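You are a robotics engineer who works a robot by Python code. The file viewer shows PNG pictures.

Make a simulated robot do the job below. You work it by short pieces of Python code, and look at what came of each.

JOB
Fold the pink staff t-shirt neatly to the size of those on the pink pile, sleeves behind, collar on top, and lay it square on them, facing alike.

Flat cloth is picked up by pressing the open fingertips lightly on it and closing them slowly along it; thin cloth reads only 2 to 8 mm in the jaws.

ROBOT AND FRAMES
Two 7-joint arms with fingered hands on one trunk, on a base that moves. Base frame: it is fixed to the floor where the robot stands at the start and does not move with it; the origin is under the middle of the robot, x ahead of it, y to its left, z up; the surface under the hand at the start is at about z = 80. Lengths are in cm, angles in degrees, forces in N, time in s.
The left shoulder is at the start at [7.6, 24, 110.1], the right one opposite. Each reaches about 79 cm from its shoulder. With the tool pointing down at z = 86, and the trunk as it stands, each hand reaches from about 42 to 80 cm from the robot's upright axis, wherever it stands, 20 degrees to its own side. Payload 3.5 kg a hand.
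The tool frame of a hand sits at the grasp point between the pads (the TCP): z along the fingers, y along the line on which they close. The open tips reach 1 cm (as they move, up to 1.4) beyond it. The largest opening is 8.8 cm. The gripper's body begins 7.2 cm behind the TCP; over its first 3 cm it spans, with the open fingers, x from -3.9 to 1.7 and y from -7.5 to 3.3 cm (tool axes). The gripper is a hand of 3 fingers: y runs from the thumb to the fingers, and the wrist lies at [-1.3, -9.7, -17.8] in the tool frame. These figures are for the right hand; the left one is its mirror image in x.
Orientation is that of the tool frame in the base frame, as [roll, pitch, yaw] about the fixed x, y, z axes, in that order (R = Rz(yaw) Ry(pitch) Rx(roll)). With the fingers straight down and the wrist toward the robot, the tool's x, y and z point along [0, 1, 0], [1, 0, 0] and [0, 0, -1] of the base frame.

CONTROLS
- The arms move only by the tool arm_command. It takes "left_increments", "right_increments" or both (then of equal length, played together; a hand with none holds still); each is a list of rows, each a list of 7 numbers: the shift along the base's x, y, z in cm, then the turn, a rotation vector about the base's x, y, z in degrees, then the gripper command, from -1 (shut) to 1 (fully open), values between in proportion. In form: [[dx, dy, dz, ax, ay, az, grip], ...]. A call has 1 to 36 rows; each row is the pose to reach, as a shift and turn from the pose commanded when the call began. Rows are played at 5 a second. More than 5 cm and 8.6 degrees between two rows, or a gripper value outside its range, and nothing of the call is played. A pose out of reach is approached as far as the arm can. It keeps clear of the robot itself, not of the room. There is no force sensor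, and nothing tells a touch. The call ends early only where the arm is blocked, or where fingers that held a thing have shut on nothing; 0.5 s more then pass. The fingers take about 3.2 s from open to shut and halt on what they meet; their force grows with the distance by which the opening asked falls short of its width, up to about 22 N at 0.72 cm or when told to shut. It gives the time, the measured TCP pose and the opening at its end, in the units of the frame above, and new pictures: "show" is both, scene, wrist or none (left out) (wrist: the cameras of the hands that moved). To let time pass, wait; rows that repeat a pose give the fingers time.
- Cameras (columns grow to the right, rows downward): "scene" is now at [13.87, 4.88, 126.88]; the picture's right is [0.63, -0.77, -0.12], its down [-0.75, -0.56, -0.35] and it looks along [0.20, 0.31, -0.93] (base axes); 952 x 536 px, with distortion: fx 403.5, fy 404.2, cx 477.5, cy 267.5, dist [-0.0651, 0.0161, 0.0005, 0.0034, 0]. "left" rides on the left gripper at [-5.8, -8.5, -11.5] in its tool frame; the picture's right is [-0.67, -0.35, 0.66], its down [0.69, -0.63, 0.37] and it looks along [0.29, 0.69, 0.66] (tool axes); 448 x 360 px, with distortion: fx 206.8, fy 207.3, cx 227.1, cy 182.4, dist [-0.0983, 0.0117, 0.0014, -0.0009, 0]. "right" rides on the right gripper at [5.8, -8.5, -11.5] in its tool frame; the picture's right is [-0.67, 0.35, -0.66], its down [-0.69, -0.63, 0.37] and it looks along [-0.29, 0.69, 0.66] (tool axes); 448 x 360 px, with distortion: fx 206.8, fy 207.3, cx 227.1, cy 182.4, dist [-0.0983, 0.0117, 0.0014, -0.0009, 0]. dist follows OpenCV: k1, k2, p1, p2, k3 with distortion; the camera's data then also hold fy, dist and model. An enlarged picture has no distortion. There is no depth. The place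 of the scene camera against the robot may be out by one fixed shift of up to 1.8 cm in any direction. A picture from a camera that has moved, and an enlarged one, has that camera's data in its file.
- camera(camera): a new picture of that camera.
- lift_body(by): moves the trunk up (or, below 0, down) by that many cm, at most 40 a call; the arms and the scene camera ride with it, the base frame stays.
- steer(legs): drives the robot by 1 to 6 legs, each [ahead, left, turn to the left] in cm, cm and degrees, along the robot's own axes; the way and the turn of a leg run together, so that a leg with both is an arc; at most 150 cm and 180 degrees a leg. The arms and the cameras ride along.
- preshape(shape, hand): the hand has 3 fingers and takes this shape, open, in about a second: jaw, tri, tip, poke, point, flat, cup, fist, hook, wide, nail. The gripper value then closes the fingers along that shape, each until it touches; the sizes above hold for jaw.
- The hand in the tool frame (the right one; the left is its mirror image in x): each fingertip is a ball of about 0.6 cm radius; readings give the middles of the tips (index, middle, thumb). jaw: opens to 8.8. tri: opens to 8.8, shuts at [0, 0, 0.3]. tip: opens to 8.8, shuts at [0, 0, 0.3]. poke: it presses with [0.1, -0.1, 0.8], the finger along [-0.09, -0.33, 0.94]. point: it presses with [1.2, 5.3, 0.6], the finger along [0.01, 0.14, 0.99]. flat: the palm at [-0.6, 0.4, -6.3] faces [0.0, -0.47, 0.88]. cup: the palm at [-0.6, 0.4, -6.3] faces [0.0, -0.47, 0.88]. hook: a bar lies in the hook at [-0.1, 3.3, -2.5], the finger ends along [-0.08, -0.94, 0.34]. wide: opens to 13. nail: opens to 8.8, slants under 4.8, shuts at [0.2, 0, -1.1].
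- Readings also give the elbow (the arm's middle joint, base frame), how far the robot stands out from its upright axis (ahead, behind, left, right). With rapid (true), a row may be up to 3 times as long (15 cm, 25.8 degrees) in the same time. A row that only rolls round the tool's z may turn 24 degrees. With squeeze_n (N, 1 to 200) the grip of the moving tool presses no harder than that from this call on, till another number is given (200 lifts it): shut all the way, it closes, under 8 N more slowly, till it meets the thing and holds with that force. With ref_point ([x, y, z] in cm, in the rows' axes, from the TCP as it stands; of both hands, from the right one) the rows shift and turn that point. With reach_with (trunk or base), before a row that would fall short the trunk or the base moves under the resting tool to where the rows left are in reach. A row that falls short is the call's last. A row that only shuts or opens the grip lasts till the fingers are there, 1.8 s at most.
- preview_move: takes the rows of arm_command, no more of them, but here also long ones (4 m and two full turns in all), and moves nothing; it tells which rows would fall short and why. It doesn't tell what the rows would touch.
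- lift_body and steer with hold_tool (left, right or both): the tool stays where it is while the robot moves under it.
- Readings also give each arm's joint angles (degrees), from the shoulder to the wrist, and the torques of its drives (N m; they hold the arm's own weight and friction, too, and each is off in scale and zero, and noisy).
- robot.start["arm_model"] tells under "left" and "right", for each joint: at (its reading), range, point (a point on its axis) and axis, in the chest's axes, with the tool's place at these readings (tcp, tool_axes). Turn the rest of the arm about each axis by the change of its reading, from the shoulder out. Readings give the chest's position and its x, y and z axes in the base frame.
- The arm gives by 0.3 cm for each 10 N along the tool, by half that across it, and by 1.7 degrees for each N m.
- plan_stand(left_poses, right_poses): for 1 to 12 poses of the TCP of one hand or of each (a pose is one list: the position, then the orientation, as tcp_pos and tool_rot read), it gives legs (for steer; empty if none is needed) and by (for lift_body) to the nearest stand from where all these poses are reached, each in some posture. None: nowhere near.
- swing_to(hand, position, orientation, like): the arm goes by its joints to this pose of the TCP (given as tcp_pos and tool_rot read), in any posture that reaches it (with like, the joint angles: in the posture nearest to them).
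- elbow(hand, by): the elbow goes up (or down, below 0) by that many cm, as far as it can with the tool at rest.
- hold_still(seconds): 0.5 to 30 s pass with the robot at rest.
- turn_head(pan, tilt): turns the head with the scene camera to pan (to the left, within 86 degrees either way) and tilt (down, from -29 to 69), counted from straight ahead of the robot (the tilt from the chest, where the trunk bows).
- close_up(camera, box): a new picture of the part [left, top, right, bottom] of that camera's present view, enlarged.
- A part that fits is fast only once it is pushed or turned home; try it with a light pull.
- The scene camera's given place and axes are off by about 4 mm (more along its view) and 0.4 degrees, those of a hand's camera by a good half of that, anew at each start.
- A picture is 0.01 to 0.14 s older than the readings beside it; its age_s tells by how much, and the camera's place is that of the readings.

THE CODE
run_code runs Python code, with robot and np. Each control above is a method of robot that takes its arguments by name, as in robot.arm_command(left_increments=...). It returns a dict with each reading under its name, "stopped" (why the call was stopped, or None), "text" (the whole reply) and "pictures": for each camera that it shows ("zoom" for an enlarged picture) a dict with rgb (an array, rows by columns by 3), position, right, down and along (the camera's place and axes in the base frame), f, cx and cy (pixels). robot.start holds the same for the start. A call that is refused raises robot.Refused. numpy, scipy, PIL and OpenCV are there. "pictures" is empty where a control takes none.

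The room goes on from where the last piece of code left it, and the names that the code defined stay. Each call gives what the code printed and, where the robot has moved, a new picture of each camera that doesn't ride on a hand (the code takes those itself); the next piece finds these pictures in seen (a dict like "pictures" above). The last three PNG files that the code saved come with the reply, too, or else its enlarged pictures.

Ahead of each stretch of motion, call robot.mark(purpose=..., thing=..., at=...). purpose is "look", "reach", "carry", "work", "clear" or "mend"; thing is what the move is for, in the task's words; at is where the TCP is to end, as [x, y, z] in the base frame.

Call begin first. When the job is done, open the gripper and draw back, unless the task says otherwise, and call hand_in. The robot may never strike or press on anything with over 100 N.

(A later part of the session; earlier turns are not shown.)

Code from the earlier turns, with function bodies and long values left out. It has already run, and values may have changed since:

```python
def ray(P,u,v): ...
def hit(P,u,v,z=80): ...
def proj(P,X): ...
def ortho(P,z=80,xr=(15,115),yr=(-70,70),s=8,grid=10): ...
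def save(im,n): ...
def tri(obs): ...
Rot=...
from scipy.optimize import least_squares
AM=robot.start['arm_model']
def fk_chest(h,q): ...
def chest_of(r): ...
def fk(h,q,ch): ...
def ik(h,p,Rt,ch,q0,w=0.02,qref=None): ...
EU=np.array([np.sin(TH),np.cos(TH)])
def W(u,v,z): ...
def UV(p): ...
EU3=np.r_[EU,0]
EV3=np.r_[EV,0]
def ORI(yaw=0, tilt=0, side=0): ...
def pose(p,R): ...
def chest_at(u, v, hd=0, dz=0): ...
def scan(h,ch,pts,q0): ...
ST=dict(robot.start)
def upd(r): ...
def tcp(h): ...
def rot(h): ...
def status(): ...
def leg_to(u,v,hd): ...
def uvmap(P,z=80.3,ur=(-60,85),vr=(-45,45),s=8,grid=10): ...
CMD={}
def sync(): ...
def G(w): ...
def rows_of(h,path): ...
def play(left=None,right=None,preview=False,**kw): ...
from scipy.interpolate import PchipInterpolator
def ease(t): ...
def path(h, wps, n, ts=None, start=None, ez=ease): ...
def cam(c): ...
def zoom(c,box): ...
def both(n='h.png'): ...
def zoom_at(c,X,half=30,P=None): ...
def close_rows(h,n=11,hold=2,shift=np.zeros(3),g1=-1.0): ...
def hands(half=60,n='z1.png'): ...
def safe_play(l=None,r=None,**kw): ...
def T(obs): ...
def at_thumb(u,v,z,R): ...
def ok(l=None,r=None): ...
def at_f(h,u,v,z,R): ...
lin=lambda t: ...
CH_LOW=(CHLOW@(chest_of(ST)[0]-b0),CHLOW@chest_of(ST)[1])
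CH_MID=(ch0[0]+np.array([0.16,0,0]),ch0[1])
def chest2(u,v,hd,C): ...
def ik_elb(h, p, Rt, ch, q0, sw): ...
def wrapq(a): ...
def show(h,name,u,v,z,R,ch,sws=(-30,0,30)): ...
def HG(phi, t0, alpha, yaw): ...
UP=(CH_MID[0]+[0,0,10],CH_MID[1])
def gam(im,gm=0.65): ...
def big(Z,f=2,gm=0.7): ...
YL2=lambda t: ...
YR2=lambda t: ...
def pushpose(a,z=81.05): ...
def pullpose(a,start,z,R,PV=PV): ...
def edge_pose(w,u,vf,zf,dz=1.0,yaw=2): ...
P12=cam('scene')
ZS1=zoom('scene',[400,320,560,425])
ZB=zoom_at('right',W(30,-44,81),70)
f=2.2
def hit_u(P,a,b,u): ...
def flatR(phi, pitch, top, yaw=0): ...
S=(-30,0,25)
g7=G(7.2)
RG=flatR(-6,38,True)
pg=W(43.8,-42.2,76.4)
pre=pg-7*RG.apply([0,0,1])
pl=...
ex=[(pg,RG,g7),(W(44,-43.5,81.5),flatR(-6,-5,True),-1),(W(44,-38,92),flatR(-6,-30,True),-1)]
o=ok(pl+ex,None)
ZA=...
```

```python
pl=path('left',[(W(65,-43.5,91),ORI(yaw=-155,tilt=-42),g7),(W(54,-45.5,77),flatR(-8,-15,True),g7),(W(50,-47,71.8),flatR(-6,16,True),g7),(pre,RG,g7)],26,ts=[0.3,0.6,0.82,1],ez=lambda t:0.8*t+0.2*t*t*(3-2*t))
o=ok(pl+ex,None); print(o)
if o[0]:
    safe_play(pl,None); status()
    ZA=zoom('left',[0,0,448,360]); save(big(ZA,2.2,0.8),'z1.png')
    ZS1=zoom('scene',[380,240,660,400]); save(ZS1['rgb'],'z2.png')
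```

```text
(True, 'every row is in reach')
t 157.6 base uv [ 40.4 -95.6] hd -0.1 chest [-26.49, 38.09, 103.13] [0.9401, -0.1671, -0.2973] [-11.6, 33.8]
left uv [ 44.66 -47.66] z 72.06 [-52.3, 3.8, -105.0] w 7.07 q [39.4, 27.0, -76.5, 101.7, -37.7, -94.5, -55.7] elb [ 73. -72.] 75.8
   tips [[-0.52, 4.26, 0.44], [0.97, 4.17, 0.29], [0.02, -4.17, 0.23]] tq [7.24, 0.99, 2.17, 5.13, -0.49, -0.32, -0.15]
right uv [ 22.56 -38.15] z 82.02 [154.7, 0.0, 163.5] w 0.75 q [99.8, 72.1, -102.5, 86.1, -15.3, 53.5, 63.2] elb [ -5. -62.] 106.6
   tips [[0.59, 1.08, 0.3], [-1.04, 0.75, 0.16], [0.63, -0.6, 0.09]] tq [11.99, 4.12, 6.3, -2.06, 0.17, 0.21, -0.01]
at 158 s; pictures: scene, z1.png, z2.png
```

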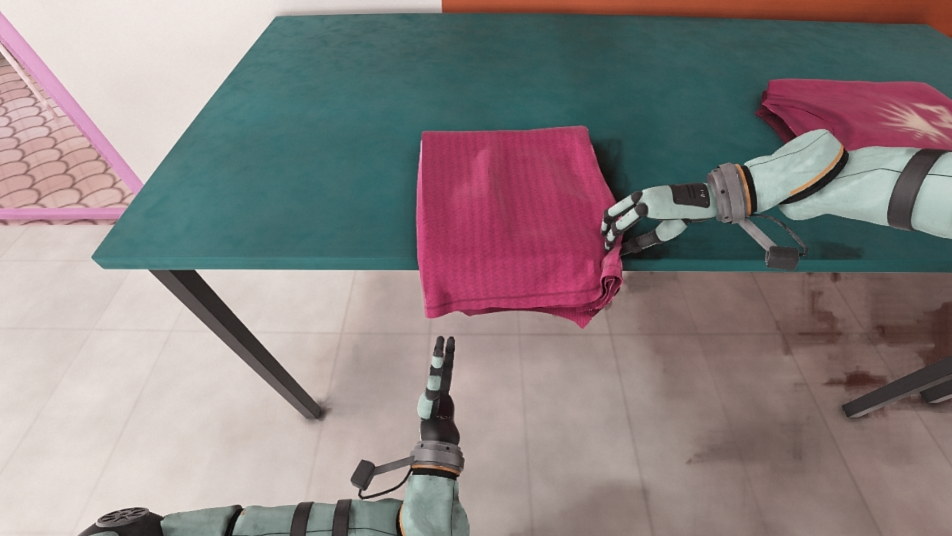

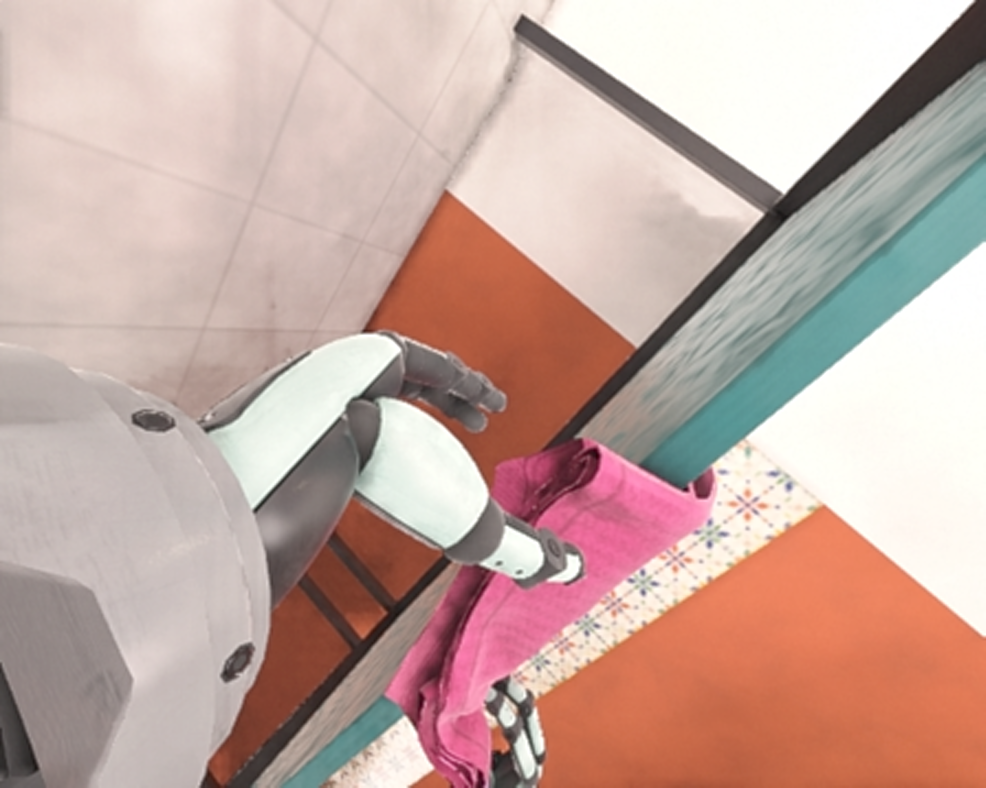

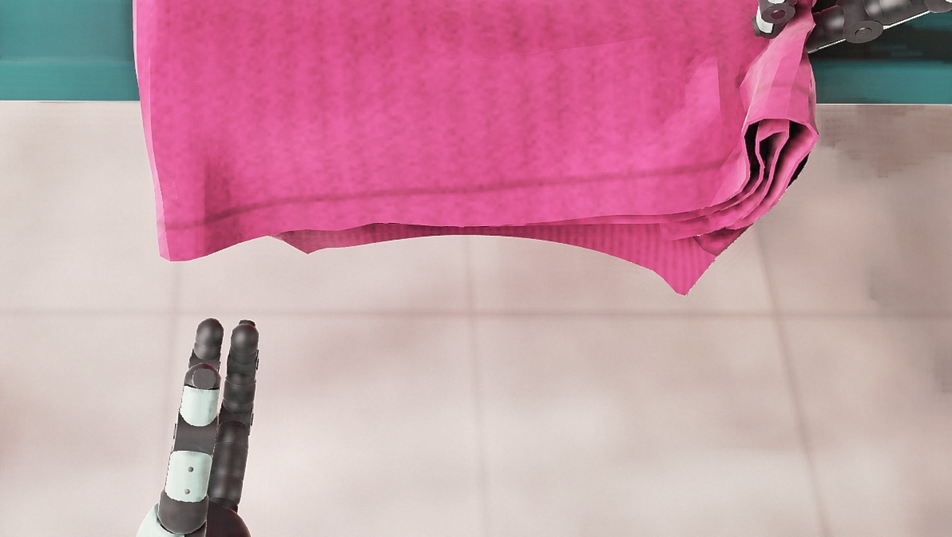

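```python
print('collar tip',T([(ZA,497/f,466/f),(ZS1,308,253)]))
print('hem corner',T([(ZA,598/f,462/f),(ZS1,175,260)]))
print('shoulder corner',hit_u(ZA,582/f,438/f,46.8),hit_u(ZA,540/f,452/f,43.8),'hem mid',hit_u(ZA,545/f,515/f,42.5))
Rm=RG.as_matrix()
for d in (0,2,4,7): 
    c=pre+d*Rm[:,2]; print(d,[ (UV(c+Rm@np.array(t)).round(1).tolist(),round((c+Rm@np.array(t))[2],1)) for t in ST['left_fingertips']])
```

```text
collar tip ([41.1, -42.0], np.float64(71.1), [0.13, 0.13])
hem corner ([46.3, -44.4], np.float64(74.6), [0.14, 0.14])
shoulder corner [np.float64(-44.6), np.float64(73.4)] [np.float64(-42.0), np.float64(72.4)] hem mid [np.float64(-44.5), np.float64(74.7)]
0 [([45.0, -44.7], np.float64(69.1)), ([43.5, -45.0], np.float64(68.9)), ([44.5, -50.1], np.float64(75.5))]
2 [([44.8, -43.1], np.float64(70.3)), ([43.3, -43.4], np.float64(70.2)), ([44.3, -48.5], np.float64(76.8))]
4 [([44.6, -41.5], np.float64(71.5)), ([43.1, -41.8], np.float64(71.4)), ([44.1, -46.9], np.float64(78.0))]
7 [([44.3, -39.2], np.float64(73.3)), ([42.8, -39.5], np.float64(73.2)), ([43.8, -44.6], np.float64(79.8))]
at 158 s; pictures: none, as the robot has not moved
```

```python
pg=W(43.7,-42.0,76.8)
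pl=path('left',[(W(44.3,-44.2,73.3),RG,g7),(W(43.9,-42.5,75.6),RG,G(6.3)),(pg,RG,G(5))],9,ts=[0.42,0.78,1],ez=lin)
pl+=[(pg,RG,G(w)) for w in np.linspace(4.45,0,9)]+[(pg,RG,-1)]*2
safe_play(pl,None); status()
ZA=zoom_at('left',tcp('left'),80); save(big(ZA,2.2,0.8),'z1.png')
ZS1=zoom('scene',[380,240,660,400]); save(ZS1['rgb'],'z2.png')
```

```text
t 163.3 base uv [ 40.4 -95.6] hd -0.1 chest [-26.49, 38.08, 103.13] [0.94, -0.1671, -0.2973] [-11.6, 33.8]
left uv [ 43.76 -41.99] z 76.76 [-52.3, 3.8, -105.0] w 0.86 q [46.4, 27.3, -70.8, 103.0, -30.2, -90.2, -62.8] elb [ 72. -68.] 77.7
   tips [[-1.0, 0.81, 0.31], [0.68, 1.0, 0.29], [-0.31, -0.72, 0.15]] tq [10.0, 1.77, 3.52, 4.91, -0.44, -0.35, -0.09]
right uv [ 22.55 -38.14] z 82.02 [154.7, 0.0, 163.5] w 0.75 q [99.8, 72.1, -102.5, 86.2, -15.3, 53.5, 63.2] elb [ -5. -62.] 106.6
   tips [[0.59, 1.08, 0.3], [-1.04, 0.75, 0.16], [0.63, -0.6, 0.09]] tq [11.99, 4.19, 6.38, -2.14, 0.17, 0.21, -0.03]
at 164 s; pictures: scene, z1.png, z2.png
```

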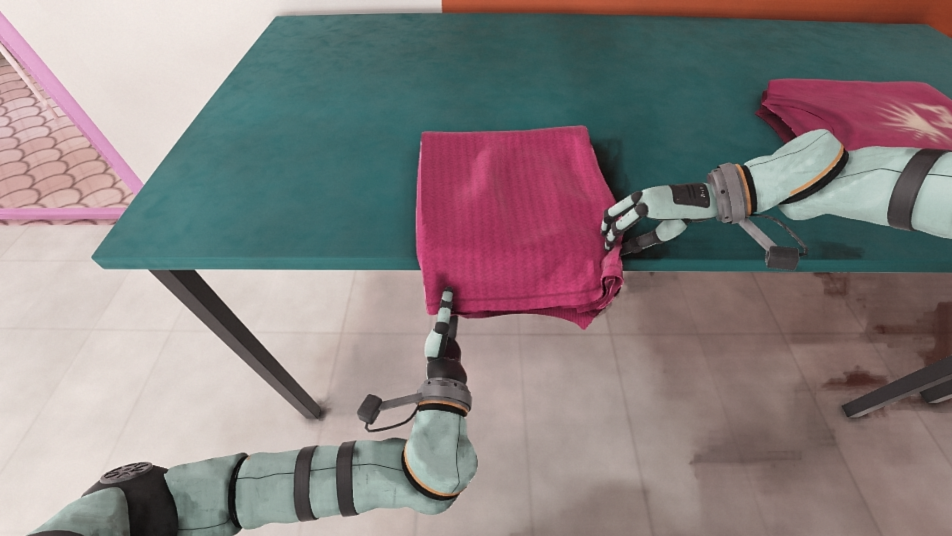

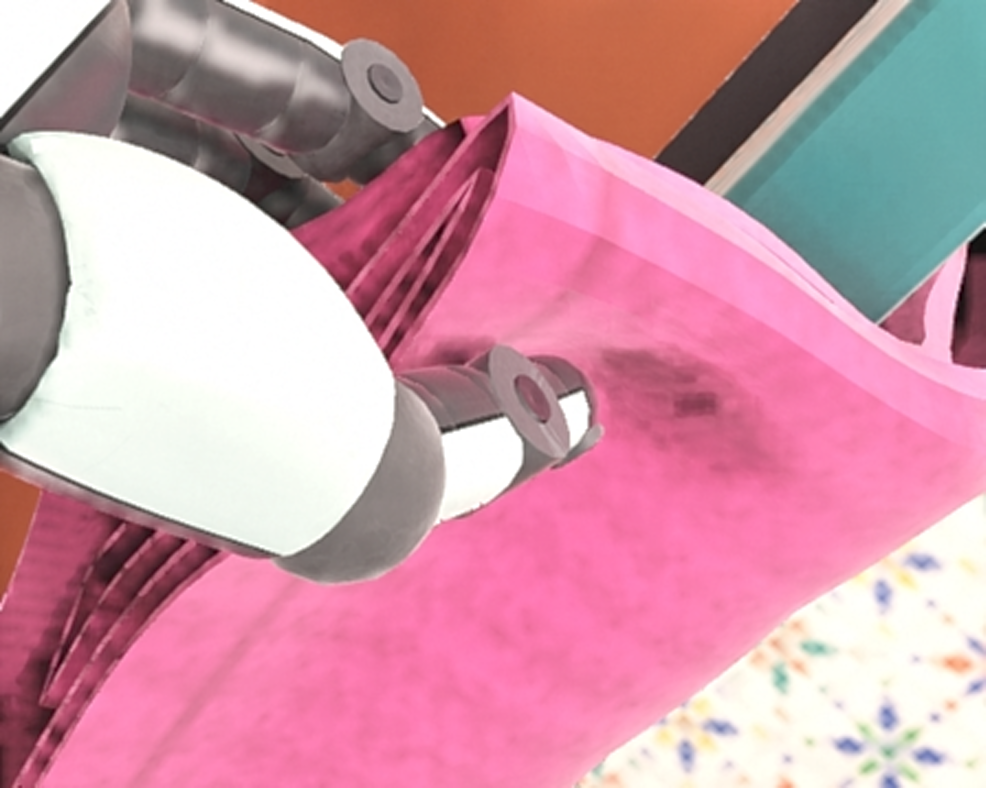

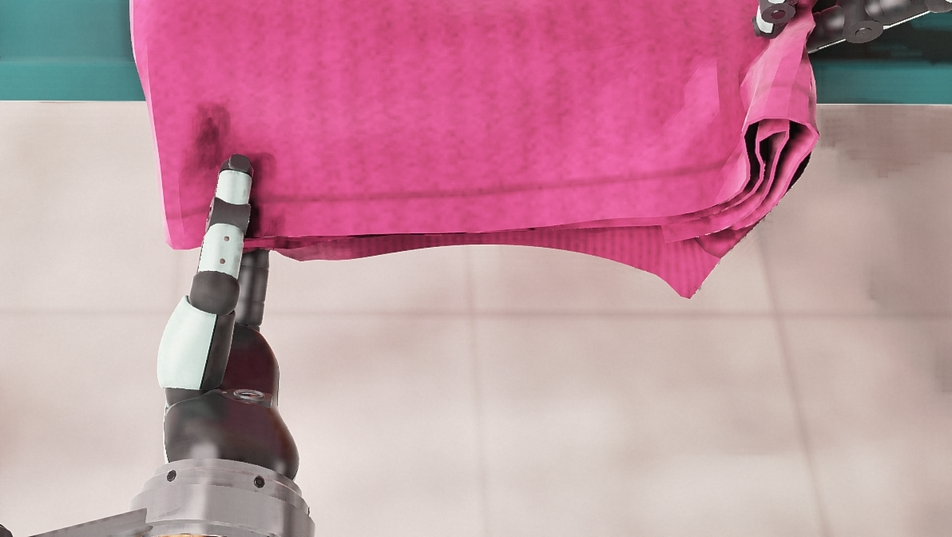

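```python
robot.mark(purpose="clear", thing="let go of the side edge of the folded pink staff t-shirt", at=W(14,-38,84).tolist())
pl=path('left',[(W(43.8,-43.3,79),flatR(-5,18,True),-1),(W(43.9,-43.8,81.6),flatR(-4,-4,True),-1)],8)
pl+=[pl[-1]]*10
fp=CMD['right'][0]+CMD['right'][1].apply([-0.17,0.95,0.28]); fuv=UV(fp); print(fuv,fp[2])
def fpose(u,v,z,w,tilt,yaw=83):
    R=ORI(yaw=yaw,tilt=tilt); return (W(u,v,z)-R.apply([-0.17,(w+1.25)/2,0.28]),R,G(w))
pr=[(CMD['right'][0],CMD['right'][1],-1)]*2
for w,tl,du,z in [(1.2,22,0,82.1),(1.6,18,0,82.0),(2.1,14,0,81.9),(2.6,10,0,81.9),(3.1,6,0,81.9),(3.6,2,-0.3,81.85),(4,-2,-0.9,81.8),(4.2,-4,-1.7,81.8),(4.2,-5,-2.6,81.75),(4.2,-5,-3.5,81.7),(4.2,-5,-4.4,81.7),(4.2,-5,-5.3,81.7),(4.4,-4,-6.2,82.0),(4.8,-1,-7,82.8),(5.2,2,-7.6,83.8),(5.5,4,-8,84.6)]:
    pr.append(fpose(fuv[0]+du,fuv[1]+0.2,z,w,tl))
o=ok(pl,pr); print(o)
if o[0]:
    safe_play(pl,pr); status()
    ZS1=zoom('scene',[380,110,740,400]); save(ZS1['rgb'],'z2.png')
    ZB=zoom_at('right',W(24,-42,79),90); ZA=zoom_at('left',W(30,-42,79),110); save(np.hstack([big(ZA,1.6,0.8),big(ZB,1.6,0.7)]),'z1.png')
```

```text
[ 23.52819645 -37.87821917] 82.19113875229634
(True, 'every row is in reach')
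t 168.2 base uv [ 40.4 -95.6] hd -0.1 chest [-26.49, 38.06, 103.13] [0.94, -0.167, -0.2974] [-11.6, 33.8]
left uv [ 44.  -43.8] z 81.6 [-93.9, -0.3, -103.9] w 0.52 q [42.1, 11.5, -40.2, 125.2, 32.6, -127.5, -89.6] elb [ 65. -70.] 75.3
   tips [[-0.48, 0.95, 0.37], [1.08, 1.02, 0.31], [-0.1, -0.62, 0.08]] tq [9.55, -1.2, 2.13, 4.88, -0.23, -0.1, -0.08]
right uv [ 12.17 -38.24] z 84.64 [175.9, 0.3, 163.1] w 5.54 q [119.0, 77.0, -120.9, 83.3, -35.1, 63.3, 73.8] elb [ -5. -64.] 112.8
   tips [[0.45, 3.34, 0.4], [-0.95, 3.32, 0.32], [-0.02, -3.4, 0.28]] tq [11.87, 0.61, 5.93, -2.98, 0.19, 0.2, 0.0]
at 169 s; pictures: scene, z2.png, z1.png
```

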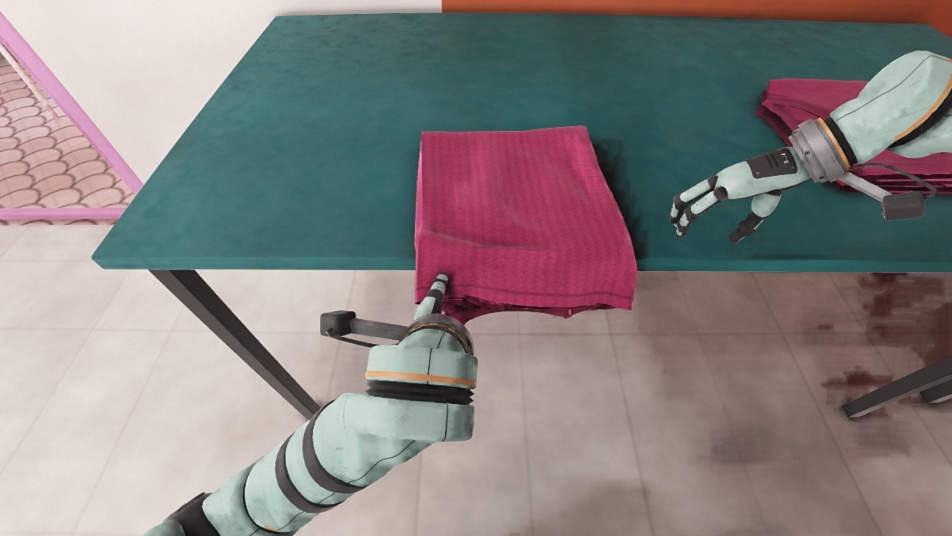

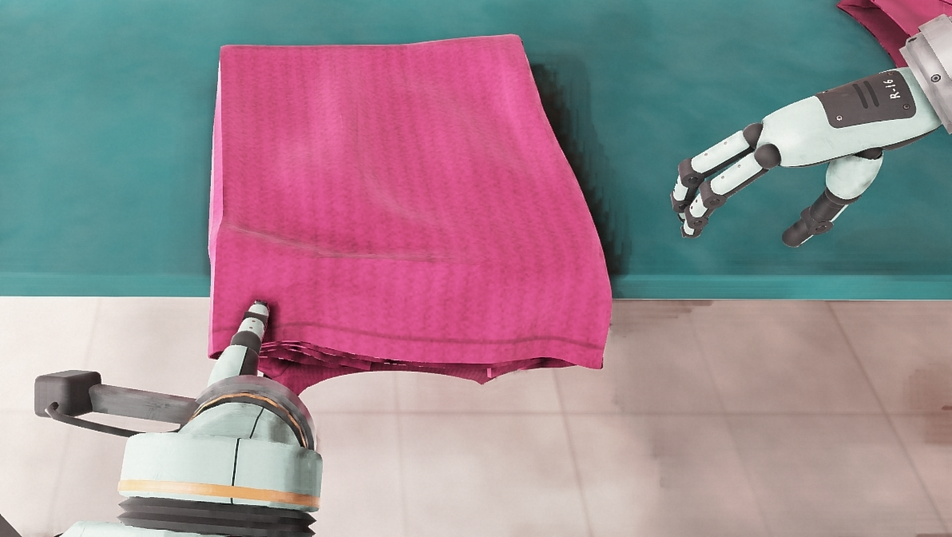

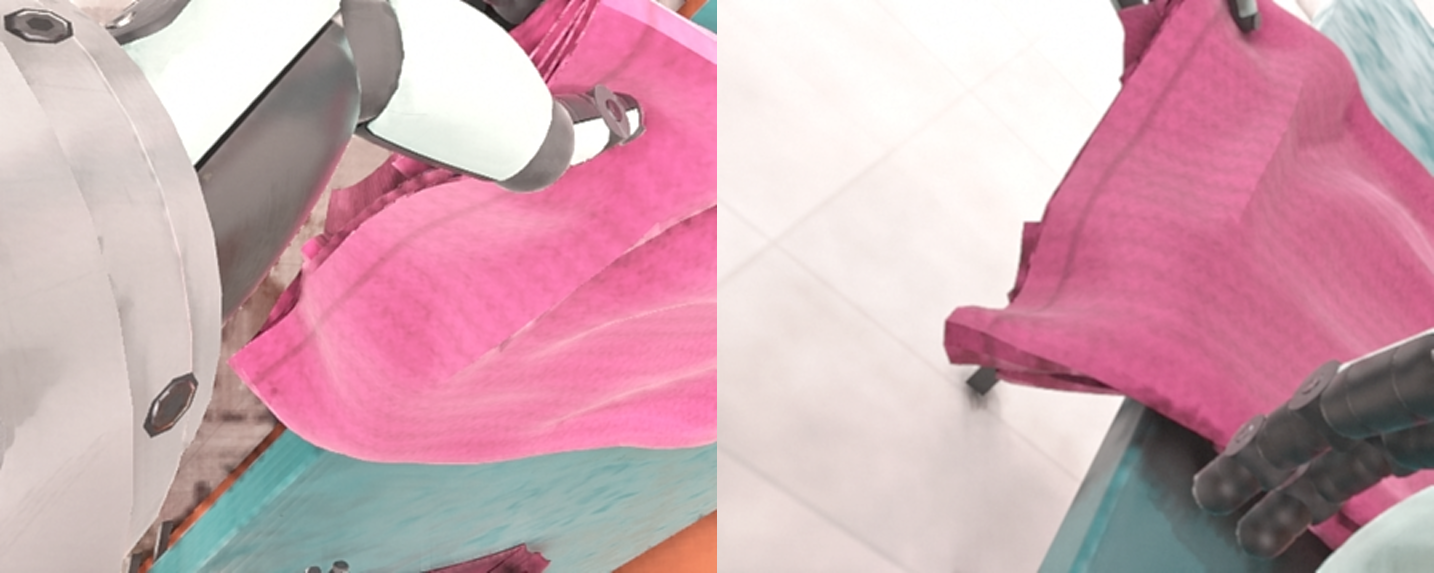

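```python
print('hem corner',T([(ZS1,603,366),(ZB,(947-717)/1.6,340/1.6),(ZA,230/1.6,358/1.6)]))
print('collar tip',T([(ZS1,482,383),(ZA,333/1.6,192/1.6)]))
print('flap edge',T([(ZS1,490,377),(ZB,(1025-717)/1.6,223/1.6)]))
for uu in (20.5,22):
    print(uu,[hit_u(ZB,(a-717)/1.6,b/1.6,uu) for a,b in [(950,362),(1000,385),(1060,390),(1125,397),(960,308),(1050,330),(1130,365)]])
ZB2=zoom_at('right',W(22,-42.5,77),35); save(big(ZB2,2.2,0.7),'z1.png')
ZS2=zoom('scene',[540,265,660,335]); save(ZS2['rgb'],'z2.png')
```

```text
hem corner ([20.5, -44.5], np.float64(76.9), [0.13, 0.13, 0.17])
collar tip ([27.9, -43.3], np.float64(72.9), [0.09, 0.09])
flap edge ([28.2, -45.1], np.float64(76.4), [0.05, 0.05])
20.5 [[np.float64(-44.1), np.float64(76.3)], [np.float64(-42.6), np.float64(76.9)], [np.float64(-41.2), np.float64(78.4)], [np.float64(-39.8), np.float64(80.0)], [np.float64(-44.9), np.float64(78.4)], [np.float64(-42.8), np.float64(80.0)], [np.float64(-40.5), np.float64(81.0)]]
22 [[np.float64(-44.0), np.float64(74.6)], [np.float64(-42.3), np.float64(75.3)], [np.float64(-40.9), np.float64(76.9)], [np.float64(-39.3), np.float64(78.6)], [np.float64(-44.9), np.float64(76.9)], [np.float64(-42.5), np.float64(78.7)], [np.float64(-40.1), np.float64(79.8)]]
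at 169 s; pictures: z1.png, z2.png
```

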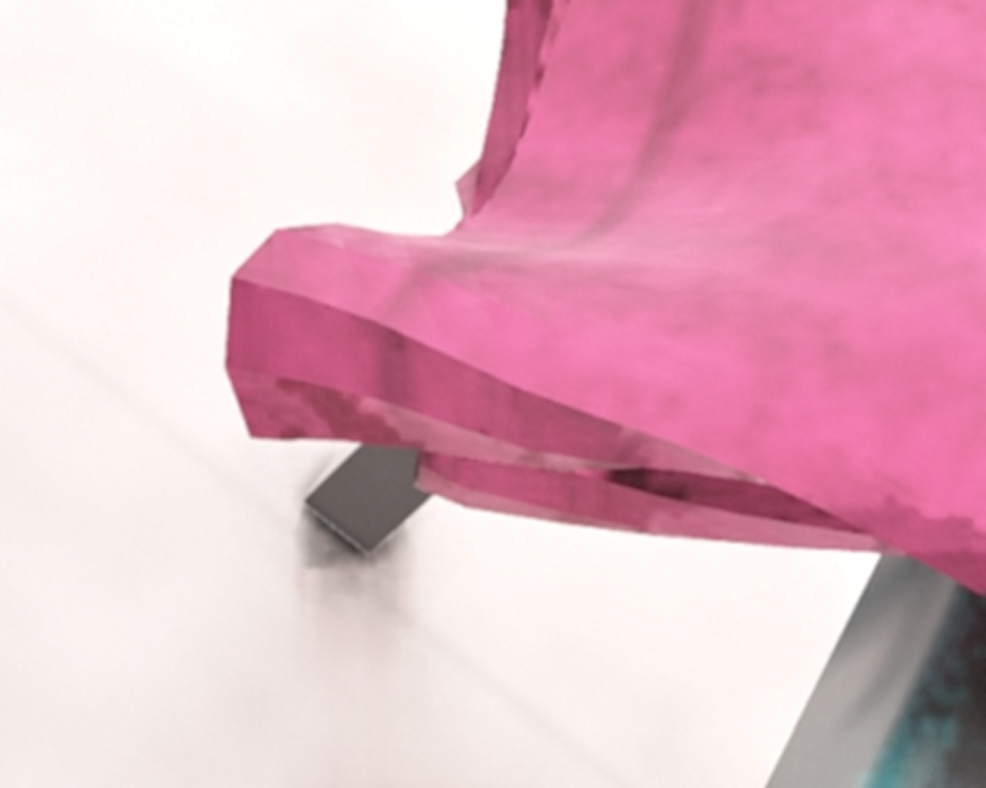

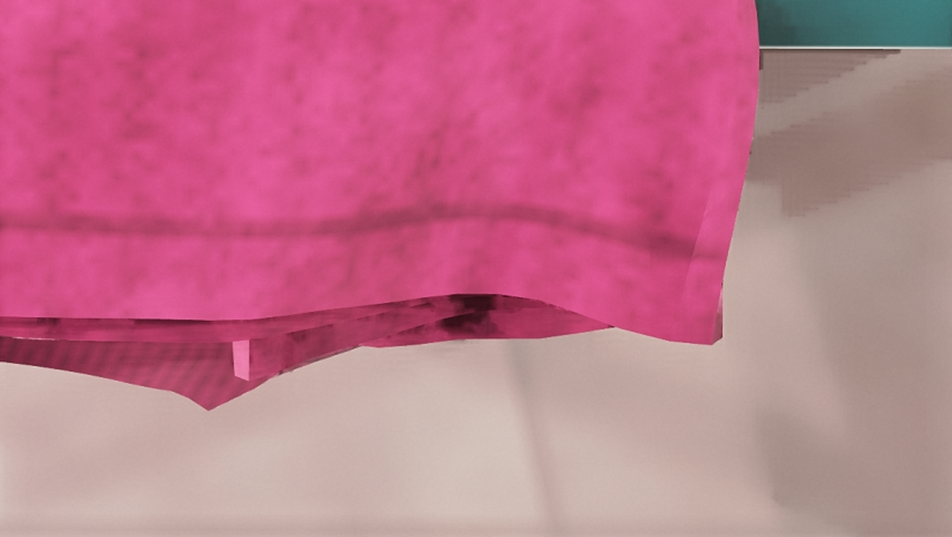

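```python
g8=G(8.2); RGR=flatR(8,2,False)
pr=path('right',[(W(14,-46,85),ORI(yaw=52,tilt=28),G(7)),(W(20.5,-49,79),flatR(20,-25,False),g8),(W(23.2,-47.3,76.3),RGR,g8)],22,ts=[0.38,0.74,1],ez=lambda t:0.8*t+0.2*t*t*(3-2*t))
def rel(p,R,chf,chn=None):
    chn=chest_of(ST) if chn is None else chn
    M=chn[1]@chf[1].T; return chn[0]+M@(p-chf[0]),Rot.from_matrix(M)*R
def pair(cu,cv,z,yaw,pL,pR,half=9.9,phL=-4,phR=8):
    t=np.radians(yaw); d=np.array([np.cos(t),-np.sin(t)])*half
    return (W(cu+d[0],cv+d[1],z),flatR(phL,pL,True,yaw)),(W(cu-d[0],cv-d[1],z),flatR(phR,pR,False,yaw))
cA=chest2(40.4,-95.6,0,CH_LOW); cB=chest2(40.4,-95.6,0,CH_MID); cC=chest2(-42,-60,20,CH_MID); cD=chest2(-24,-60,20,CH_MID)
seq=[(pair(34,-43,81.6,0,-4,-10),cA),(pair(34,-40,95,0,-30,-45),cA),(pair(34,-40,112,0,-45,-75),cA),(pair(34,-40,119,0,-45,-75),cB),
     (pair(28,-45,119,35,-60,-85),cB),(pair(-47,-11,119,90,-80,-90),cC),(pair(-38,-11,108,90,-95,-100),cC),(pair(-28,-11,99,90,-110,-115),cD),(pair(-17,-11,85.5,90,-128,-135),cD),(pair(-8,-11,86,90,-125,-130),cD)]
exl=[rel(*s[0],c)+(-1,) for s,c in seq]; exr=[rel(*s[1],c)+(-1,) for s,c in seq]
hold=[(CMD['left'][0],CMD['left'][1],-1)]
print(ok(None,pr))
print(ok(hold*23+exl,pr+[(W(24,-41.3,76.5),RGR,g8)]+exr))
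```

```text
(True, 'every row is in reach')
(False, "left hand would fall short: row 28, 29 (row 28: joint 5 at its end (1 is at the shoulder); short by 5.3 cm and 16.0 degrees; another posture of the arm reaches the last pose; with reach_with the robot looks for a place from which the rows are in reach)\nright hand would fall short: row 26, 27, 28, 29, 33 (row 26: the arm would meet the robot's body; short by 5.7 cm and 11.0 degrees; the last pose is in reach with the trunk moved by -10.0 cm; with reach_with the robot looks for a place from which the rows are in reach)")
at 169 s; pictures: scene
```

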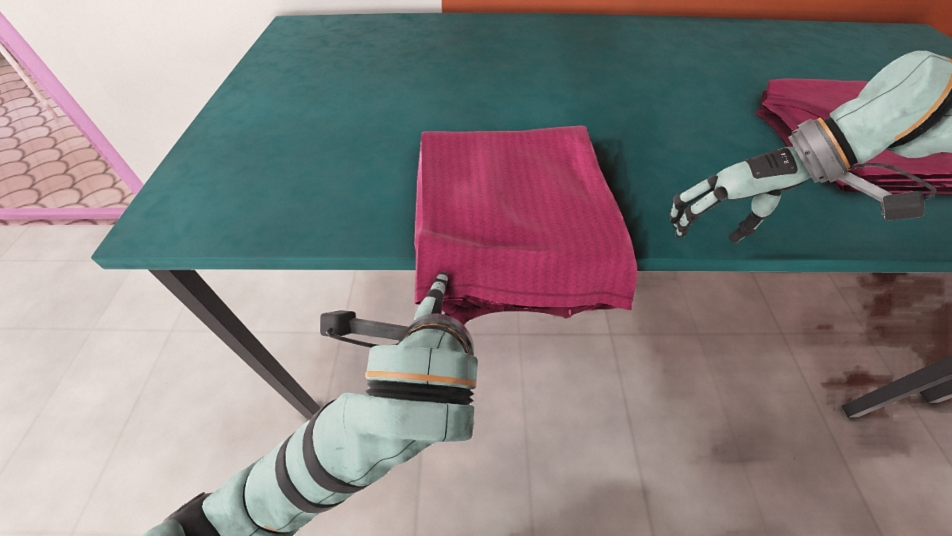

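```python
def jac(h,q,ch):
    p,Rt,pts,axs=fk_chest(h,q); c,A=ch
    J=np.vstack([np.cross(axs,p-pts).T,30*axs.T]); M=np.zeros((6,6)); M[:3,:3]=A; M[3:,3:]=A
    return c+A@p,A@Rt,M@J
def track(h,q,poses,ch,verbose=False,every=1,label=''):
    q=np.array(q,float); lo,hi=np.array(AM[h]['range']).T; out=[]
    for k,ps in enumerate(poses):
        p1,R1=ps[0],ps[1]; p0,R0_,_=jac(h,q,ch); R0_=Rot.from_matrix(R0_)
        dr=(R1*R0_.inv()).as_rotvec(); n=int(max(np.linalg.norm(p1-p0)/0.7,np.degrees(np.linalg.norm(dr))/1.5,1))
        for i in range(1,n+1):
            pt=p0+(p1-p0)*i/n; Rt=Rot.from_rotvec(dr*i/n)*R0_
            for it in range(2):
                p,Rm,J=jac(h,q,ch); e=np.r_[pt-p,30*(Rt*Rot.from_matrix(Rm).inv()).as_rotvec()]
                q=q+np.degrees(J.T@np.linalg.solve(J@J.T+0.3*np.eye(6),e))
        pts=fk(h,q,ch)[2]; out.append(q.copy())
        m=np.minimum(q-lo,hi-q)
        if verbose and (k%every==every-1 or k==len(poses)-1):
            c,A=ch; print(h[0],label,k,q.round(0).astype(int).tolist(),'marg',int(m.min()),'j',int(m.argmin())+1,'elb(ch)',((pts[3]-c)@A).round(0),'wr(ch)',((pts[5]-c)@A).round(0),'ez',pts[3][2].round(0))
    return out
ch=chest_of(ST)
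qs=track('right',ST['right_joint angles'],pr+[(W(24,-41.3,76.5),RGR)],ch,True,3)
_=track('right',qs[-1],exr,ch,True)
_=track('left',ST['left_joint angles'],exl,ch,True)
```

```text
r  2 [118, 88, -120, 97, -29, 49, 80] marg 26 j 3 elb(ch) [ 17. -48.  15.] wr(ch) [ 44. -40.  11.] ez 112.0
r  5 [114, 99, -118, 111, -17, 32, 81] marg 29 j 3 elb(ch) [ 13. -51.  13.] wr(ch) [ 39. -41.   7.] ez 112.0
r  8 [96, 106, -105, 124, 28, 16, 47] marg 19 j 4 elb(ch) [ 10. -52.  10.] wr(ch) [ 34. -40.   3.] ez 110.0
r  11 [76, 100, -101, 134, 93, 46, -41] marg 9 j 4 elb(ch) [ 12. -52.   8.] wr(ch) [ 30. -35.  -7.] ez 107.0
r  14 [60, 80, -98, 133, 81, 89, -70] marg 11 j 4 elb(ch) [ 20. -51.   0.] wr(ch) [ 29. -29. -16.] ez 97.0
r  17 [48, 64, -90, 121, 63, 106, -85] marg 22 j 4 elb(ch) [ 22. -48.  -8.] wr(ch) [ 30. -24. -22.] ez 89.0
r  20 [43, 53, -83, 107, 48, 113, -91] marg 36 j 4 elb(ch) [ 23. -44. -13.] wr(ch) [ 34. -21. -27.] ez 84.0
r  22 [50, 47, -82, 93, 52, 112, -86] marg 50 j 4 elb(ch) [ 27. -41. -12.] wr(ch) [ 41. -20. -26.] ez 83.0
r  0 [53, 59, -82, 118, 70, 105, -94] marg 25 j 4 elb(ch) [ 25. -45.  -8.] wr(ch) [ 35. -20. -18.] ez 88.0
r  1 [86, 79, -71, 142, 156, 90, -104] marg 2 j 4 elb(ch) [ 22. -48.   9.] wr(ch) [ 30. -20.   7.] ez 105.0
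r  2 [119, 78, -59, 113, 227, 98, -142] marg -63 j 5 elb(ch) [ 20. -44.  19.] wr(ch) [ 27. -20.  33.] ez 116.0
r  3 [112, 74, -62, 109, 227, 92, -141] marg -63 j 5 elb(ch) [ 23. -44.  17.] wr(ch) [ 34. -20.  29.] ez 113.0
r  4 [105, 74, -57, 86, 262, 89, -197] marg -98 j 5 elb(ch) [ 23. -44.  15.] wr(ch) [ 41. -30.  33.] ez 111.0
r  5 [109, 71, -63, 67, 271, 115, -253] marg -107 j 5 elb(ch) [ 24. -43.  17.] wr(ch) [ 45. -35.  35.] ez 112.0
r  6 [103, 58, -66, 71, 266, 103, -239] marg -102 j 5 elb(ch) [ 29. -38.  14.] wr(ch) [ 51. -24.  26.] ez 108.0
r  7 [98, 65, -75, 81, 259, 104, -241] marg -95 j 5 elb(ch) [ 28. -42.  12.] wr(ch) [ 51. -27.  18.] ez 106.0
r  8 [97, 28, -89, 47, 249, 106, -240] marg -84 j 5 elb(ch) [ 36. -25.   6.] wr(ch) [ 60. -10.   5.] ez 99.0
r  9 [101, -4, -92, -7, 254, 111, -265] marg -92 j 7 elb(ch) [32. -9.  3.] wr(ch) [60. -3.  7.] ez 96.0
l  0 [44, 11, -40, 123, 33, -127, -90] marg 20 j 4 elb(ch) [ 27.  25. -20.] wr(ch) [31.  3. -1.] ez 76.0
l  1 [82, -41, 27, 107, 40, -185, -100] marg -20 j 6 elb(ch) [23. -0. -6.] wr(ch) [34.  3. 21.] ez 91.0
l  2 [150, -27, 99, 74, 6, -187, -101] marg -23 j 6 elb(ch) [17. -1. 17.] wr(ch) [33.  3. 40.] ez 114.0
l  3 [138, -25, 93, 67, 11, -185, -100] marg -20 j 6 elb(ch) [22.  0. 15.] wr(ch) [41.  3. 36.] ez 111.0
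l  4 [163, -28, 132, 66, -14, -173, -62] marg -9 j 6 elb(ch) [13. -2. 18.] wr(ch) [35. -5. 36.] ez 116.0
l  5 [179, -34, 148, 68, -13, -149, -28] marg -10 j 2 elb(ch) [ 7. -5. 16.] wr(ch) [ 28. -12.  33.] ez 117.0
l  6 [173, -40, 154, 100, -1, -156, -52] marg -16 j 2 elb(ch) [ 9. -6. 13.] wr(ch) [36.  1. 21.] ez 113.0
l  7 [173, -51, 168, 101, 17, -145, -59] marg -28 j 2 elb(ch) [ 8. -7.  6.] wr(ch) [37. -3.  9.] ez 106.0
l  8 [126, -33, 159, 97, 21, -161, -84] marg -12 j 3 elb(ch) [23. -1.  6.] wr(ch) [45. 11. -9.] ez 101.0
l  9 [121, -20, 154, 97, 15, -170, -83] marg -6 j 3 elb(ch) [28.  3.  8.] wr(ch) [48. 19. -7.] ez 102.0
at 169 s; pictures: none, as the robot has not moved
```

```python
def solve(h,p,R,ch,sw):
    q,e=ik_elb(h,p,R.as_matrix(),ch,[80,50,-70,110,40,-100,0 if h=='left' else 100],sw)
    if q[5]>0: q[4]+=180;q[5]*=-1;q[6]+=180
    q[4:]=wrapq(q[4:]); return q
qL=solve('left',*CMD['left'],ch,0); print(qL.round(0),fk('left',qL,ch)[2][3])
qR=solve('right',W(24,-41.3,76.5),RGR,ch,-25); print(qR.round(0),fk('right',qR,ch)[2][3])
cB=chest2(40.4,-95.6,0,CH_MID); cC=chest2(-42,-60,20,CH_MID); cD=chest2(-26,-60,20,CH_MID)
def run(seq,qL,qR):
    exl=[rel(*s[0],c)+(-1,) for s,c in seq]; exr=[rel(*s[1],c)+(-1,) for s,c in seq]
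    a=track('left',qL,exl,ch,True); b=track('right',qR,exr,ch,True); return exl,exr
seq=[(pair(34,-43,81.6,0,-4,-10),cA),(pair(34,-38,92,0,-35,-45),cA),(pair(34,-38,102,0,-55,-65),cA),(pair(34,-40,112,0,-65,-75),cA),(pair(34,-40,119,0,-65,-75),cB),
     (pair(28,-45,119,35,-75,-90),cB),(pair(-47,-11,119,90,-85,-100),cC),(pair(-38,-11,108,90,-95,-105),cC),(pair(-28,-11,99,90,-110,-115),cD),(pair(-17,-11,85.5,90,-128,-130),cD),(pair(-9,-11,86,90,-125,-120),cD)]
exl,exr=run(seq,qL,qR)
```

```text
[  90.   40.  -85.  127.   64. -116.  -36.] [13.14154759 63.26833117 97.32035225]
[ 33.  40. -57.  93. -82. -88. 160.] [-18.58489461  -3.9675522   78.26675759]
l  0 [91, 39, -84, 125, 63, -115, -37] marg 19 j 4 elb(ch) [35. 31.  5.] wr(ch) [31.  3. -1.] ez 97.0
l  1 [107, 44, -68, 101, 115, -109, -68] marg 43 j 4 elb(ch) [32. 31. 14.] wr(ch) [38.  3. 20.] ez 107.0
l  2 [123, 40, -71, 72, 155, -127, -74] marg 8 j 5 elb(ch) [29. 27. 21.] wr(ch) [41.  3. 33.] ez 115.0
l  3 [141, 33, -87, 46, 197, -153, -66] marg -32 j 5 elb(ch) [24. 21. 27.] wr(ch) [40.  3. 43.] ez 122.0
l  4 [133, 24, -90, 31, 202, -160, -70] marg -37 j 5 elb(ch) [27. 17. 23.] wr(ch) [47.  3. 38.] ez 117.0
l  5 [138, 32, -89, 61, 189, -118, -45] marg -25 j 5 elb(ch) [25. 21. 26.] wr(ch) [40. -2. 36.] ez 120.0
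l  6 [149, 25, -93, 73, 179, -74, -20] marg -14 j 5 elb(ch) [20. 17. 29.] wr(ch) [ 29. -11.  33.] ez 124.0
l  7 [133, 44, -96, 102, 165, -48, -37] marg 0 j 5 elb(ch) [26. 28. 24.] wr(ch) [36.  1. 21.] ez 119.0
l  8 [115, 36, -93, 105, 155, -24, -51] marg 9 j 5 elb(ch) [32. 26. 16.] wr(ch) [37. -1.  9.] ez 109.0
l  9 [69, 45, -74, 99, 161, -43, -82] marg 3 j 5 elb(ch) [32. 37. -4.] wr(ch) [46. 13. -9.] ez 89.0
l  10 [68, 54, -72, 97, 167, -55, -82] marg -2 j 5 elb(ch) [30. 41. -3.] wr(ch) [48. 20. -7.] ez 92.0
r  0 [30, 50, -53, 118, -66, -77, 137] marg 26 j 4 elb(ch) [ 20. -44. -17.] wr(ch) [ 35. -20. -18.] ez 81.0
r  1 [51, 59, -34, 135, 22, -85, 99] marg 8 j 4 elb(ch) [ 25. -46.  -6.] wr(ch) [ 33. -20.   4.] ez 90.0
r  2 [77, 63, -27, 126, 78, -108, 100] marg 17 j 4 elb(ch) [ 28. -44.   5.] wr(ch) [ 31. -20.  21.] ez 100.0
r  3 [100, 65, -31, 112, 109, -123, 104] marg 31 j 4 elb(ch) [ 26. -42.  14.] wr(ch) [ 27. -20.  33.] ez 109.0
r  4 [92, 60, -31, 108, 102, -118, 98] marg 36 j 4 elb(ch) [ 29. -41.  10.] wr(ch) [ 34. -20.  29.] ez 105.0
r  5 [91, 57, -23, 80, 130, -124, 54] marg 34 j 5 elb(ch) [ 30. -40.  10.] wr(ch) [ 42. -29.  34.] ez 104.0
r  6 [101, 58, -35, 62, 167, -151, 35] marg -2 j 5 elb(ch) [ 29. -39.  14.] wr(ch) [ 46. -32.  36.] ez 108.0
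r  7 [89, 42, -28, 68, 142, -142, 33] marg 22 j 5 elb(ch) [ 34. -34.   7.] wr(ch) [ 51. -22.  27.] ez 100.0
r  8 [77, 47, -30, 78, 139, -144, 32] marg 20 j 6 elb(ch) [ 33. -38.   2.] wr(ch) [ 52. -25.  18.] ez 95.0
r  9 [80, 17, -34, 46, 101, -133, 17] marg 30 j 6 elb(ch) [ 36. -23.  -2.] wr(ch) [60. -9.  6.] ez 91.0
r  10 [92, 6, -32, 19, 92, -110, -5] marg 16 j 4 elb(ch) [ 35. -15.   3.] wr(ch) [62. -5.  7.] ez 96.0
at 169 s; pictures: none, as the robot has not moved
```

```python
def CH(dz):
    pit=np.interp(dz,[-7,0,12,30],[17.35,11,0,0]); x=np.interp(dz,[-7,0,12,30],[6.0,3.03,-2.2,-2.2]); z=np.interp(dz,[-7,0,12,30],[103.05,111,123.5,141.5])
    return np.array([x,0,z]),Rot.from_euler('y',pit,degrees=True).as_matrix()
def margins(h,qs):
    lo,hi=np.array(AM[h]['range']).T; Q=np.array(qs); m=np.minimum(Q-lo,hi-Q); k=np.unravel_index(m.argmin(),m.shape); return round(m.min()),int(k[0]),int(k[1])+1
def build(dz,hd,u0,u1,vb,pLh,pLt,pRt):
    cB=chest2(40.4,-95.6,0,CH(dz)); cC=chest2(u0,vb,hd,CH(dz)); cD=chest2(u1,vb,hd,CH(dz)); z1=118-(CH(dz)[0][2]-103.05)
    return [(pair(34,-43,81.6,0,-4,-10),cA),(pair(34,-39,91,0,-30,-42),cA),(pair(34,-41,z1,0,pLh,-65),cA),(pair(34,-41,118,0,pLh,-65),cB),
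     (pair(30,-46,118,35,(pLh+pLt)/2,-80),cB),(pair(-47,-11,118,90,pLt,pRt),cC),(pair(-38,-11,108,90,-90,pRt-10),cC),(pair(-28,-11,99,90,-105,-110),cD),(pair(-17,-11,85.5,90,-125,-130),cD),(pair(-10,-11,86,90,-122,-120),cD)]
res=[]
for dz in (5,12):
  for hd,u0,u1,vb in ((15,-42,-20,-58),(25,-45,-27,-59),(35,-48,-33,-59)):
    for sw in (-20,-8):
        sq=build(dz,hd,u0,u1,vb,-40,-70,-80)
        qL=solve('left',*CMD['left'],ch,sw)
        a=track('left',qL,[rel(*s[0],c) for s,c in sq],ch); b=track('right',qR,[rel(*s[1],c) for s,c in sq],ch)
        print(dz,hd,sw,'L',margins('left',a),'R',margins('right',b),'Lq5',[int(q[4]) for q in a],'Rq4',int(b[-2][3]),int(b[-1][3]))
```

```text
5 15 -20 L (8, 4, 5) R (7, 1, 4) Lq5 [59, 109, 144, 136, 155, 149, 128, 101, 124, 131] Rq4 42 27
5 15 -8 L (7, 4, 5) R (7, 1, 4) Lq5 [62, 108, 142, 137, 156, 153, 132, 106, 129, 136] Rq4 42 27
5 25 -20 L (8, 4, 5) R (7, 1, 4) Lq5 [59, 109, 144, 136, 155, 151, 133, 116, 136, 142] Rq4 40 16
5 25 -8 L (7, 4, 5) R (7, 1, 4) Lq5 [62, 108, 142, 137, 156, 156, 138, 122, 142, 148] Rq4 40 16
5 35 -20 L (8, 4, 5) R (7, 1, 4) Lq5 [59, 109, 144, 136, 155, 153, 139, 127, 146, 152] Rq4 44 24
5 35 -8 L (5, 5, 5) R (7, 1, 4) Lq5 [62, 108, 142, 137, 156, 158, 144, 134, 153, 158] Rq4 44 24
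12 15 -20 L (20, 0, 4) R (-60, 8, 4) Lq5 [59, 109, 133, 121, 141, 134, 117, 98, 126, 131] Rq4 -58 29
12 15 -8 L (19, 0, 4) R (-60, 8, 4) Lq5 [62, 108, 131, 123, 143, 140, 121, 103, 133, 137] Rq4 -58 29
12 25 -20 L (20, 0, 4) R (7, 1, 4) Lq5 [59, 109, 133, 121, 141, 136, 123, 111, 136, 140] Rq4 68 13
12 25 -8 L (16, 9, 5) R (7, 1, 4) Lq5 [62, 108, 131, 123, 143, 142, 128, 118, 143, 147] Rq4 68 13
12 35 -20 L (12, 9, 5) R (-8, 9, 4) Lq5 [59, 109, 133, 121, 141, 139, 129, 122, 146, 151] Rq4 45 -6
12 35 -8 L (2, 9, 5) R (-8, 9, 4) Lq5 [62, 108, 131, 123, 143, 145, 134, 129, 155, 161] Rq4 45 -6
at 169 s; pictures: none, as the robot has not moved
```

```python
preR=W(23.2,-47.3,76.3)
qpre=solve('right',preR,RGR,ch,-20); print(qpre.round(0))
q0=np.array(ST['right_joint angles'])
def jpath(qa,qb,n): return [qa+(qb-qa)*(i+1)/n for i in range(n)]
for q in jpath(q0,qpre,10):
    p,Rm,pts=fk('right',q,ch); print(q.round(0),UV(p).round(1),p[2].round(1),'z-axis',(np.array([Rm[:,2]@EU3,Rm[:,2]@EV3,Rm[2,2]])).round(2),'wrist',UV(pts[5]).round(0),pts[5][2].round(0))
```

```text
[ 29.  46. -63. 102. -79. -97. 158.]
[ 110.   74. -115.   85.  -39.   47.   82.] [ 13.1 -36.5] 78.6 z-axis [-0.02  0.11 -0.99] wrist [  4. -39.] 96.0
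[ 101.   71. -109.   87.  -44.   31.   91.] [ 15. -35.] 73.6 z-axis [-0.05  0.21 -0.98] wrist [  6. -40.] 91.0
[  92.   68. -104.   89.  -48.   15.   99.] [ 17.6 -34.2] 69.7 z-axis [-0.03  0.33 -0.94] wrist [  8. -42.] 86.0
[ 83.  65. -98.  91. -53.  -1. 108.] [ 20.6 -34. ] 67.1 z-axis [ 0.03  0.45 -0.89] wrist [ 11. -44.] 82.0
[ 74.  61. -92.  93. -57. -17. 116.] [ 23.7 -34.5] 65.9 z-axis [ 0.12  0.56 -0.82] wrist [ 13. -47.] 77.0
[ 65.  58. -86.  94. -61. -33. 125.] [ 26.2 -35.6] 66.2 z-axis [ 0.2   0.68 -0.71] wrist [ 15. -50.] 74.0
[ 56.  55. -80.  96. -66. -49. 133.] [ 27.6 -37.4] 67.8 z-axis [ 0.27  0.78 -0.56] wrist [ 16. -54.] 71.0
[ 47.  52. -75.  98. -70. -65. 142.] [ 27.5 -39.7] 70.3 z-axis [ 0.28  0.88 -0.38] wrist [ 18. -57.] 69.0
[ 38.  49. -69. 100. -75. -81. 150.] [ 25.9 -43. ] 73.3 z-axis [ 0.24  0.95 -0.18] wrist [ 19. -61.] 67.0
[ 29.  46. -63. 102. -79. -97. 158.] [ 23.2 -47.3] 76.3 z-axis [0.14 0.99 0.03] wrist [ 19. -64.] 66.0
at 169 s; pictures: none, as the robot has not moved
```

```python
ts_=np.linspace(0,1,21)[1:]
def bez(c1,c2,t): return (1-t)**3*q0+3*(1-t)**2*t*c1+3*(1-t)*t*t*c2+t**3*qpre
def way(t):
    P=np.array([CMD['right'][0],W(13.5,-45.5,85.5),W(18.5,-49.5,81),preR]); return PchipInterpolator([0,0.33,0.68,1],P)(t)
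def cost(x):
    c1,c2=x[:7],x[7:]; r=[]
    for t in ts_[:-1]:
        q=bez(c1,c2,t); p,Rm,pts=fk('right',q,ch); r+=list(p-way(t)); r.append(0.5*max(0,q[3]-136))
    r+=list(0.02*(c1-(q0+(qpre-q0)/3)))+list(0.02*(c2-(q0+2*(qpre-q0)/3)))
    return np.array(r)
s=least_squares(cost,np.r_[q0+(qpre-q0)/3,q0+2*(qpre-q0)/3]); c1,c2=s.x[:7],s.x[7:]
N=24; prj=[]
off0=CMD['right'][0]-fk('right',q0,ch)[0]
for i in range(N):
    t=(i+1)/N; t=0.8*t+0.2*t*t*(3-2*t); q=bez(c1,c2,t); p,Rm,pts=fk('right',q,ch)
    prj.append((p+off0*(1-t),Rot.from_matrix(Rm),G(5.5+2.7*min(1,t*1.5))))
    if i%2: print(q.round(0),UV(p).round(1),p[2].round(1),'z',(np.array([Rm[:,2]@EU3,Rm[:,2]@EV3,Rm[2,2]])).round(2),'y',(np.array([Rm[:,1]@EU3,Rm[:,1]@EV3,Rm[2,1]])).round(2),'wrist',UV(pts[5]).round(0),pts[5][2].round(0))
print(max(np.degrees((prj[i+1][1]*prj[i][1].inv()).magnitude()) for i in range(N-1)))
_=track('right',q0,prj,ch,True,3)
lift=[(W(24,-41.3,76.5),RGR,g8)]+[s_[1]+(-1,) for s_ in (( pair(34,-43,81.6,0,-4,-10)),pair(34,-37,91,0,-30,-42),pair(34,-40,103,0,-40,-65),pair(34,-40,112,0,-40,-75))]
print(ok(None,prj+lift))
```

```text
[ 117.   86. -114.   97.  -42.   51.   82.] [ 12.3 -40.3] 85.1 z [ 0.07  0.14 -0.99] y [0.99 0.15 0.09] wrist [  1. -43.] 102.0
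[ 112.   95. -108.  109.  -48.   38.   91.] [ 12.5 -42.1] 85.4 z [ 0.06  0.29 -0.96] y [0.98 0.19 0.11] wrist [  2. -48.] 102.0
[ 106.  101. -103.  120.  -55.   25.  101.] [ 12.8 -43.7] 85.6 z [ 0.05  0.42 -0.9 ] y [0.96 0.23 0.16] wrist [  2. -52.] 101.0
[ 97. 106. -98. 128. -61.  10. 110.] [ 13.4 -45.2] 85.4 z [ 0.06  0.53 -0.84] y [0.94 0.26 0.23] wrist [  3. -56.] 99.0
[ 87. 108. -94. 134. -66.  -4. 119.] [ 14.3 -46.7] 84.8 z [ 0.1   0.62 -0.78] y [0.91 0.27 0.32] wrist [  3. -59.] 96.0
[ 76. 107. -89. 136. -71. -19. 127.] [ 15.6 -47.9] 83.9 z [ 0.16  0.67 -0.72] y [0.86 0.26 0.43] wrist [  4. -62.] 93.0
[ 64. 102. -86. 136. -74. -34. 134.] [ 17.1 -48.9] 82.6 z [ 0.25  0.72 -0.65] y [0.79 0.23 0.56] wrist [  4. -63.] 89.0
[ 54.  95. -82. 133. -77. -48. 141.] [ 18.6 -49.4] 81.1 z [ 0.34  0.76 -0.55] y [0.68 0.21 0.7 ] wrist [  5. -64.] 85.0
[ 45.  86. -78. 128. -79. -61. 147.] [ 19.9 -49.5] 79.7 z [ 0.39  0.82 -0.42] y [0.53 0.18 0.83] wrist [  7. -65.] 80.0
[ 37.  74. -73. 120. -80. -74. 152.] [ 21. -49.] 78.4 z [ 0.39  0.88 -0.26] y [0.35 0.12 0.93] wrist [ 10. -65.] 74.0
[ 32.  60. -68. 112. -80. -86. 155.] [ 22.1 -48.2] 77.2 z [ 0.3   0.95 -0.1 ] y [0.16 0.05 0.99] wrist [ 14. -65.] 70.0
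[ 29.  46. -63. 102. -79. -97. 158.] [ 23.2 -47.3] 76.3 z [0.14 0.99 0.03] y [ 0.   -0.03  1.  ] wrist [ 19. -64.] 66.0
7.290462628089737
r  2 [124, 89, -123, 103, -38, 43, 82] marg 24 j 3 elb(ch) [ 16. -48.  16.] wr(ch) [ 43. -38.  12.] ez 114.0
r  5 [127, 99, -127, 119, -44, 21, 92] marg 19 j 3 elb(ch) [ 12. -51.  14.] wr(ch) [ 37. -38.   9.] ez 113.0
r  8 [115, 106, -120, 131, -39, 1, 89] marg 13 j 4 elb(ch) [  9. -52.  11.] wr(ch) [ 32. -37.   4.] ez 111.0
r  11 [55, 106, -67, 136, -68, -17, 125] marg 8 j 4 elb(ch) [  9. -53.   9.] wr(ch) [ 30. -36.  -1.] ez 109.0
r  14 [48, 99, -71, 135, -76, -38, 137] marg 9 j 4 elb(ch) [ 11. -53.   5.] wr(ch) [ 30. -35.  -7.] ez 105.0
r  17 [40, 85, -72, 128, -80, -59, 146] marg 16 j 4 elb(ch) [ 15. -53.  -1.] wr(ch) [ 31. -33. -15.] ez 97.0
r  20 [32, 67, -68, 116, -81, -78, 153] marg 18 j 7 elb(ch) [ 17. -49. -11.] wr(ch) [ 33. -28. -23.] ez 88.0
r  23 [28, 45, -62, 102, -80, -96, 158] marg 13 j 7 elb(ch) [ 19. -43. -19.] wr(ch) [ 35. -20. -28.] ez 79.0
(True, 'every row is in reach')
at 169 s; pictures: scene
```

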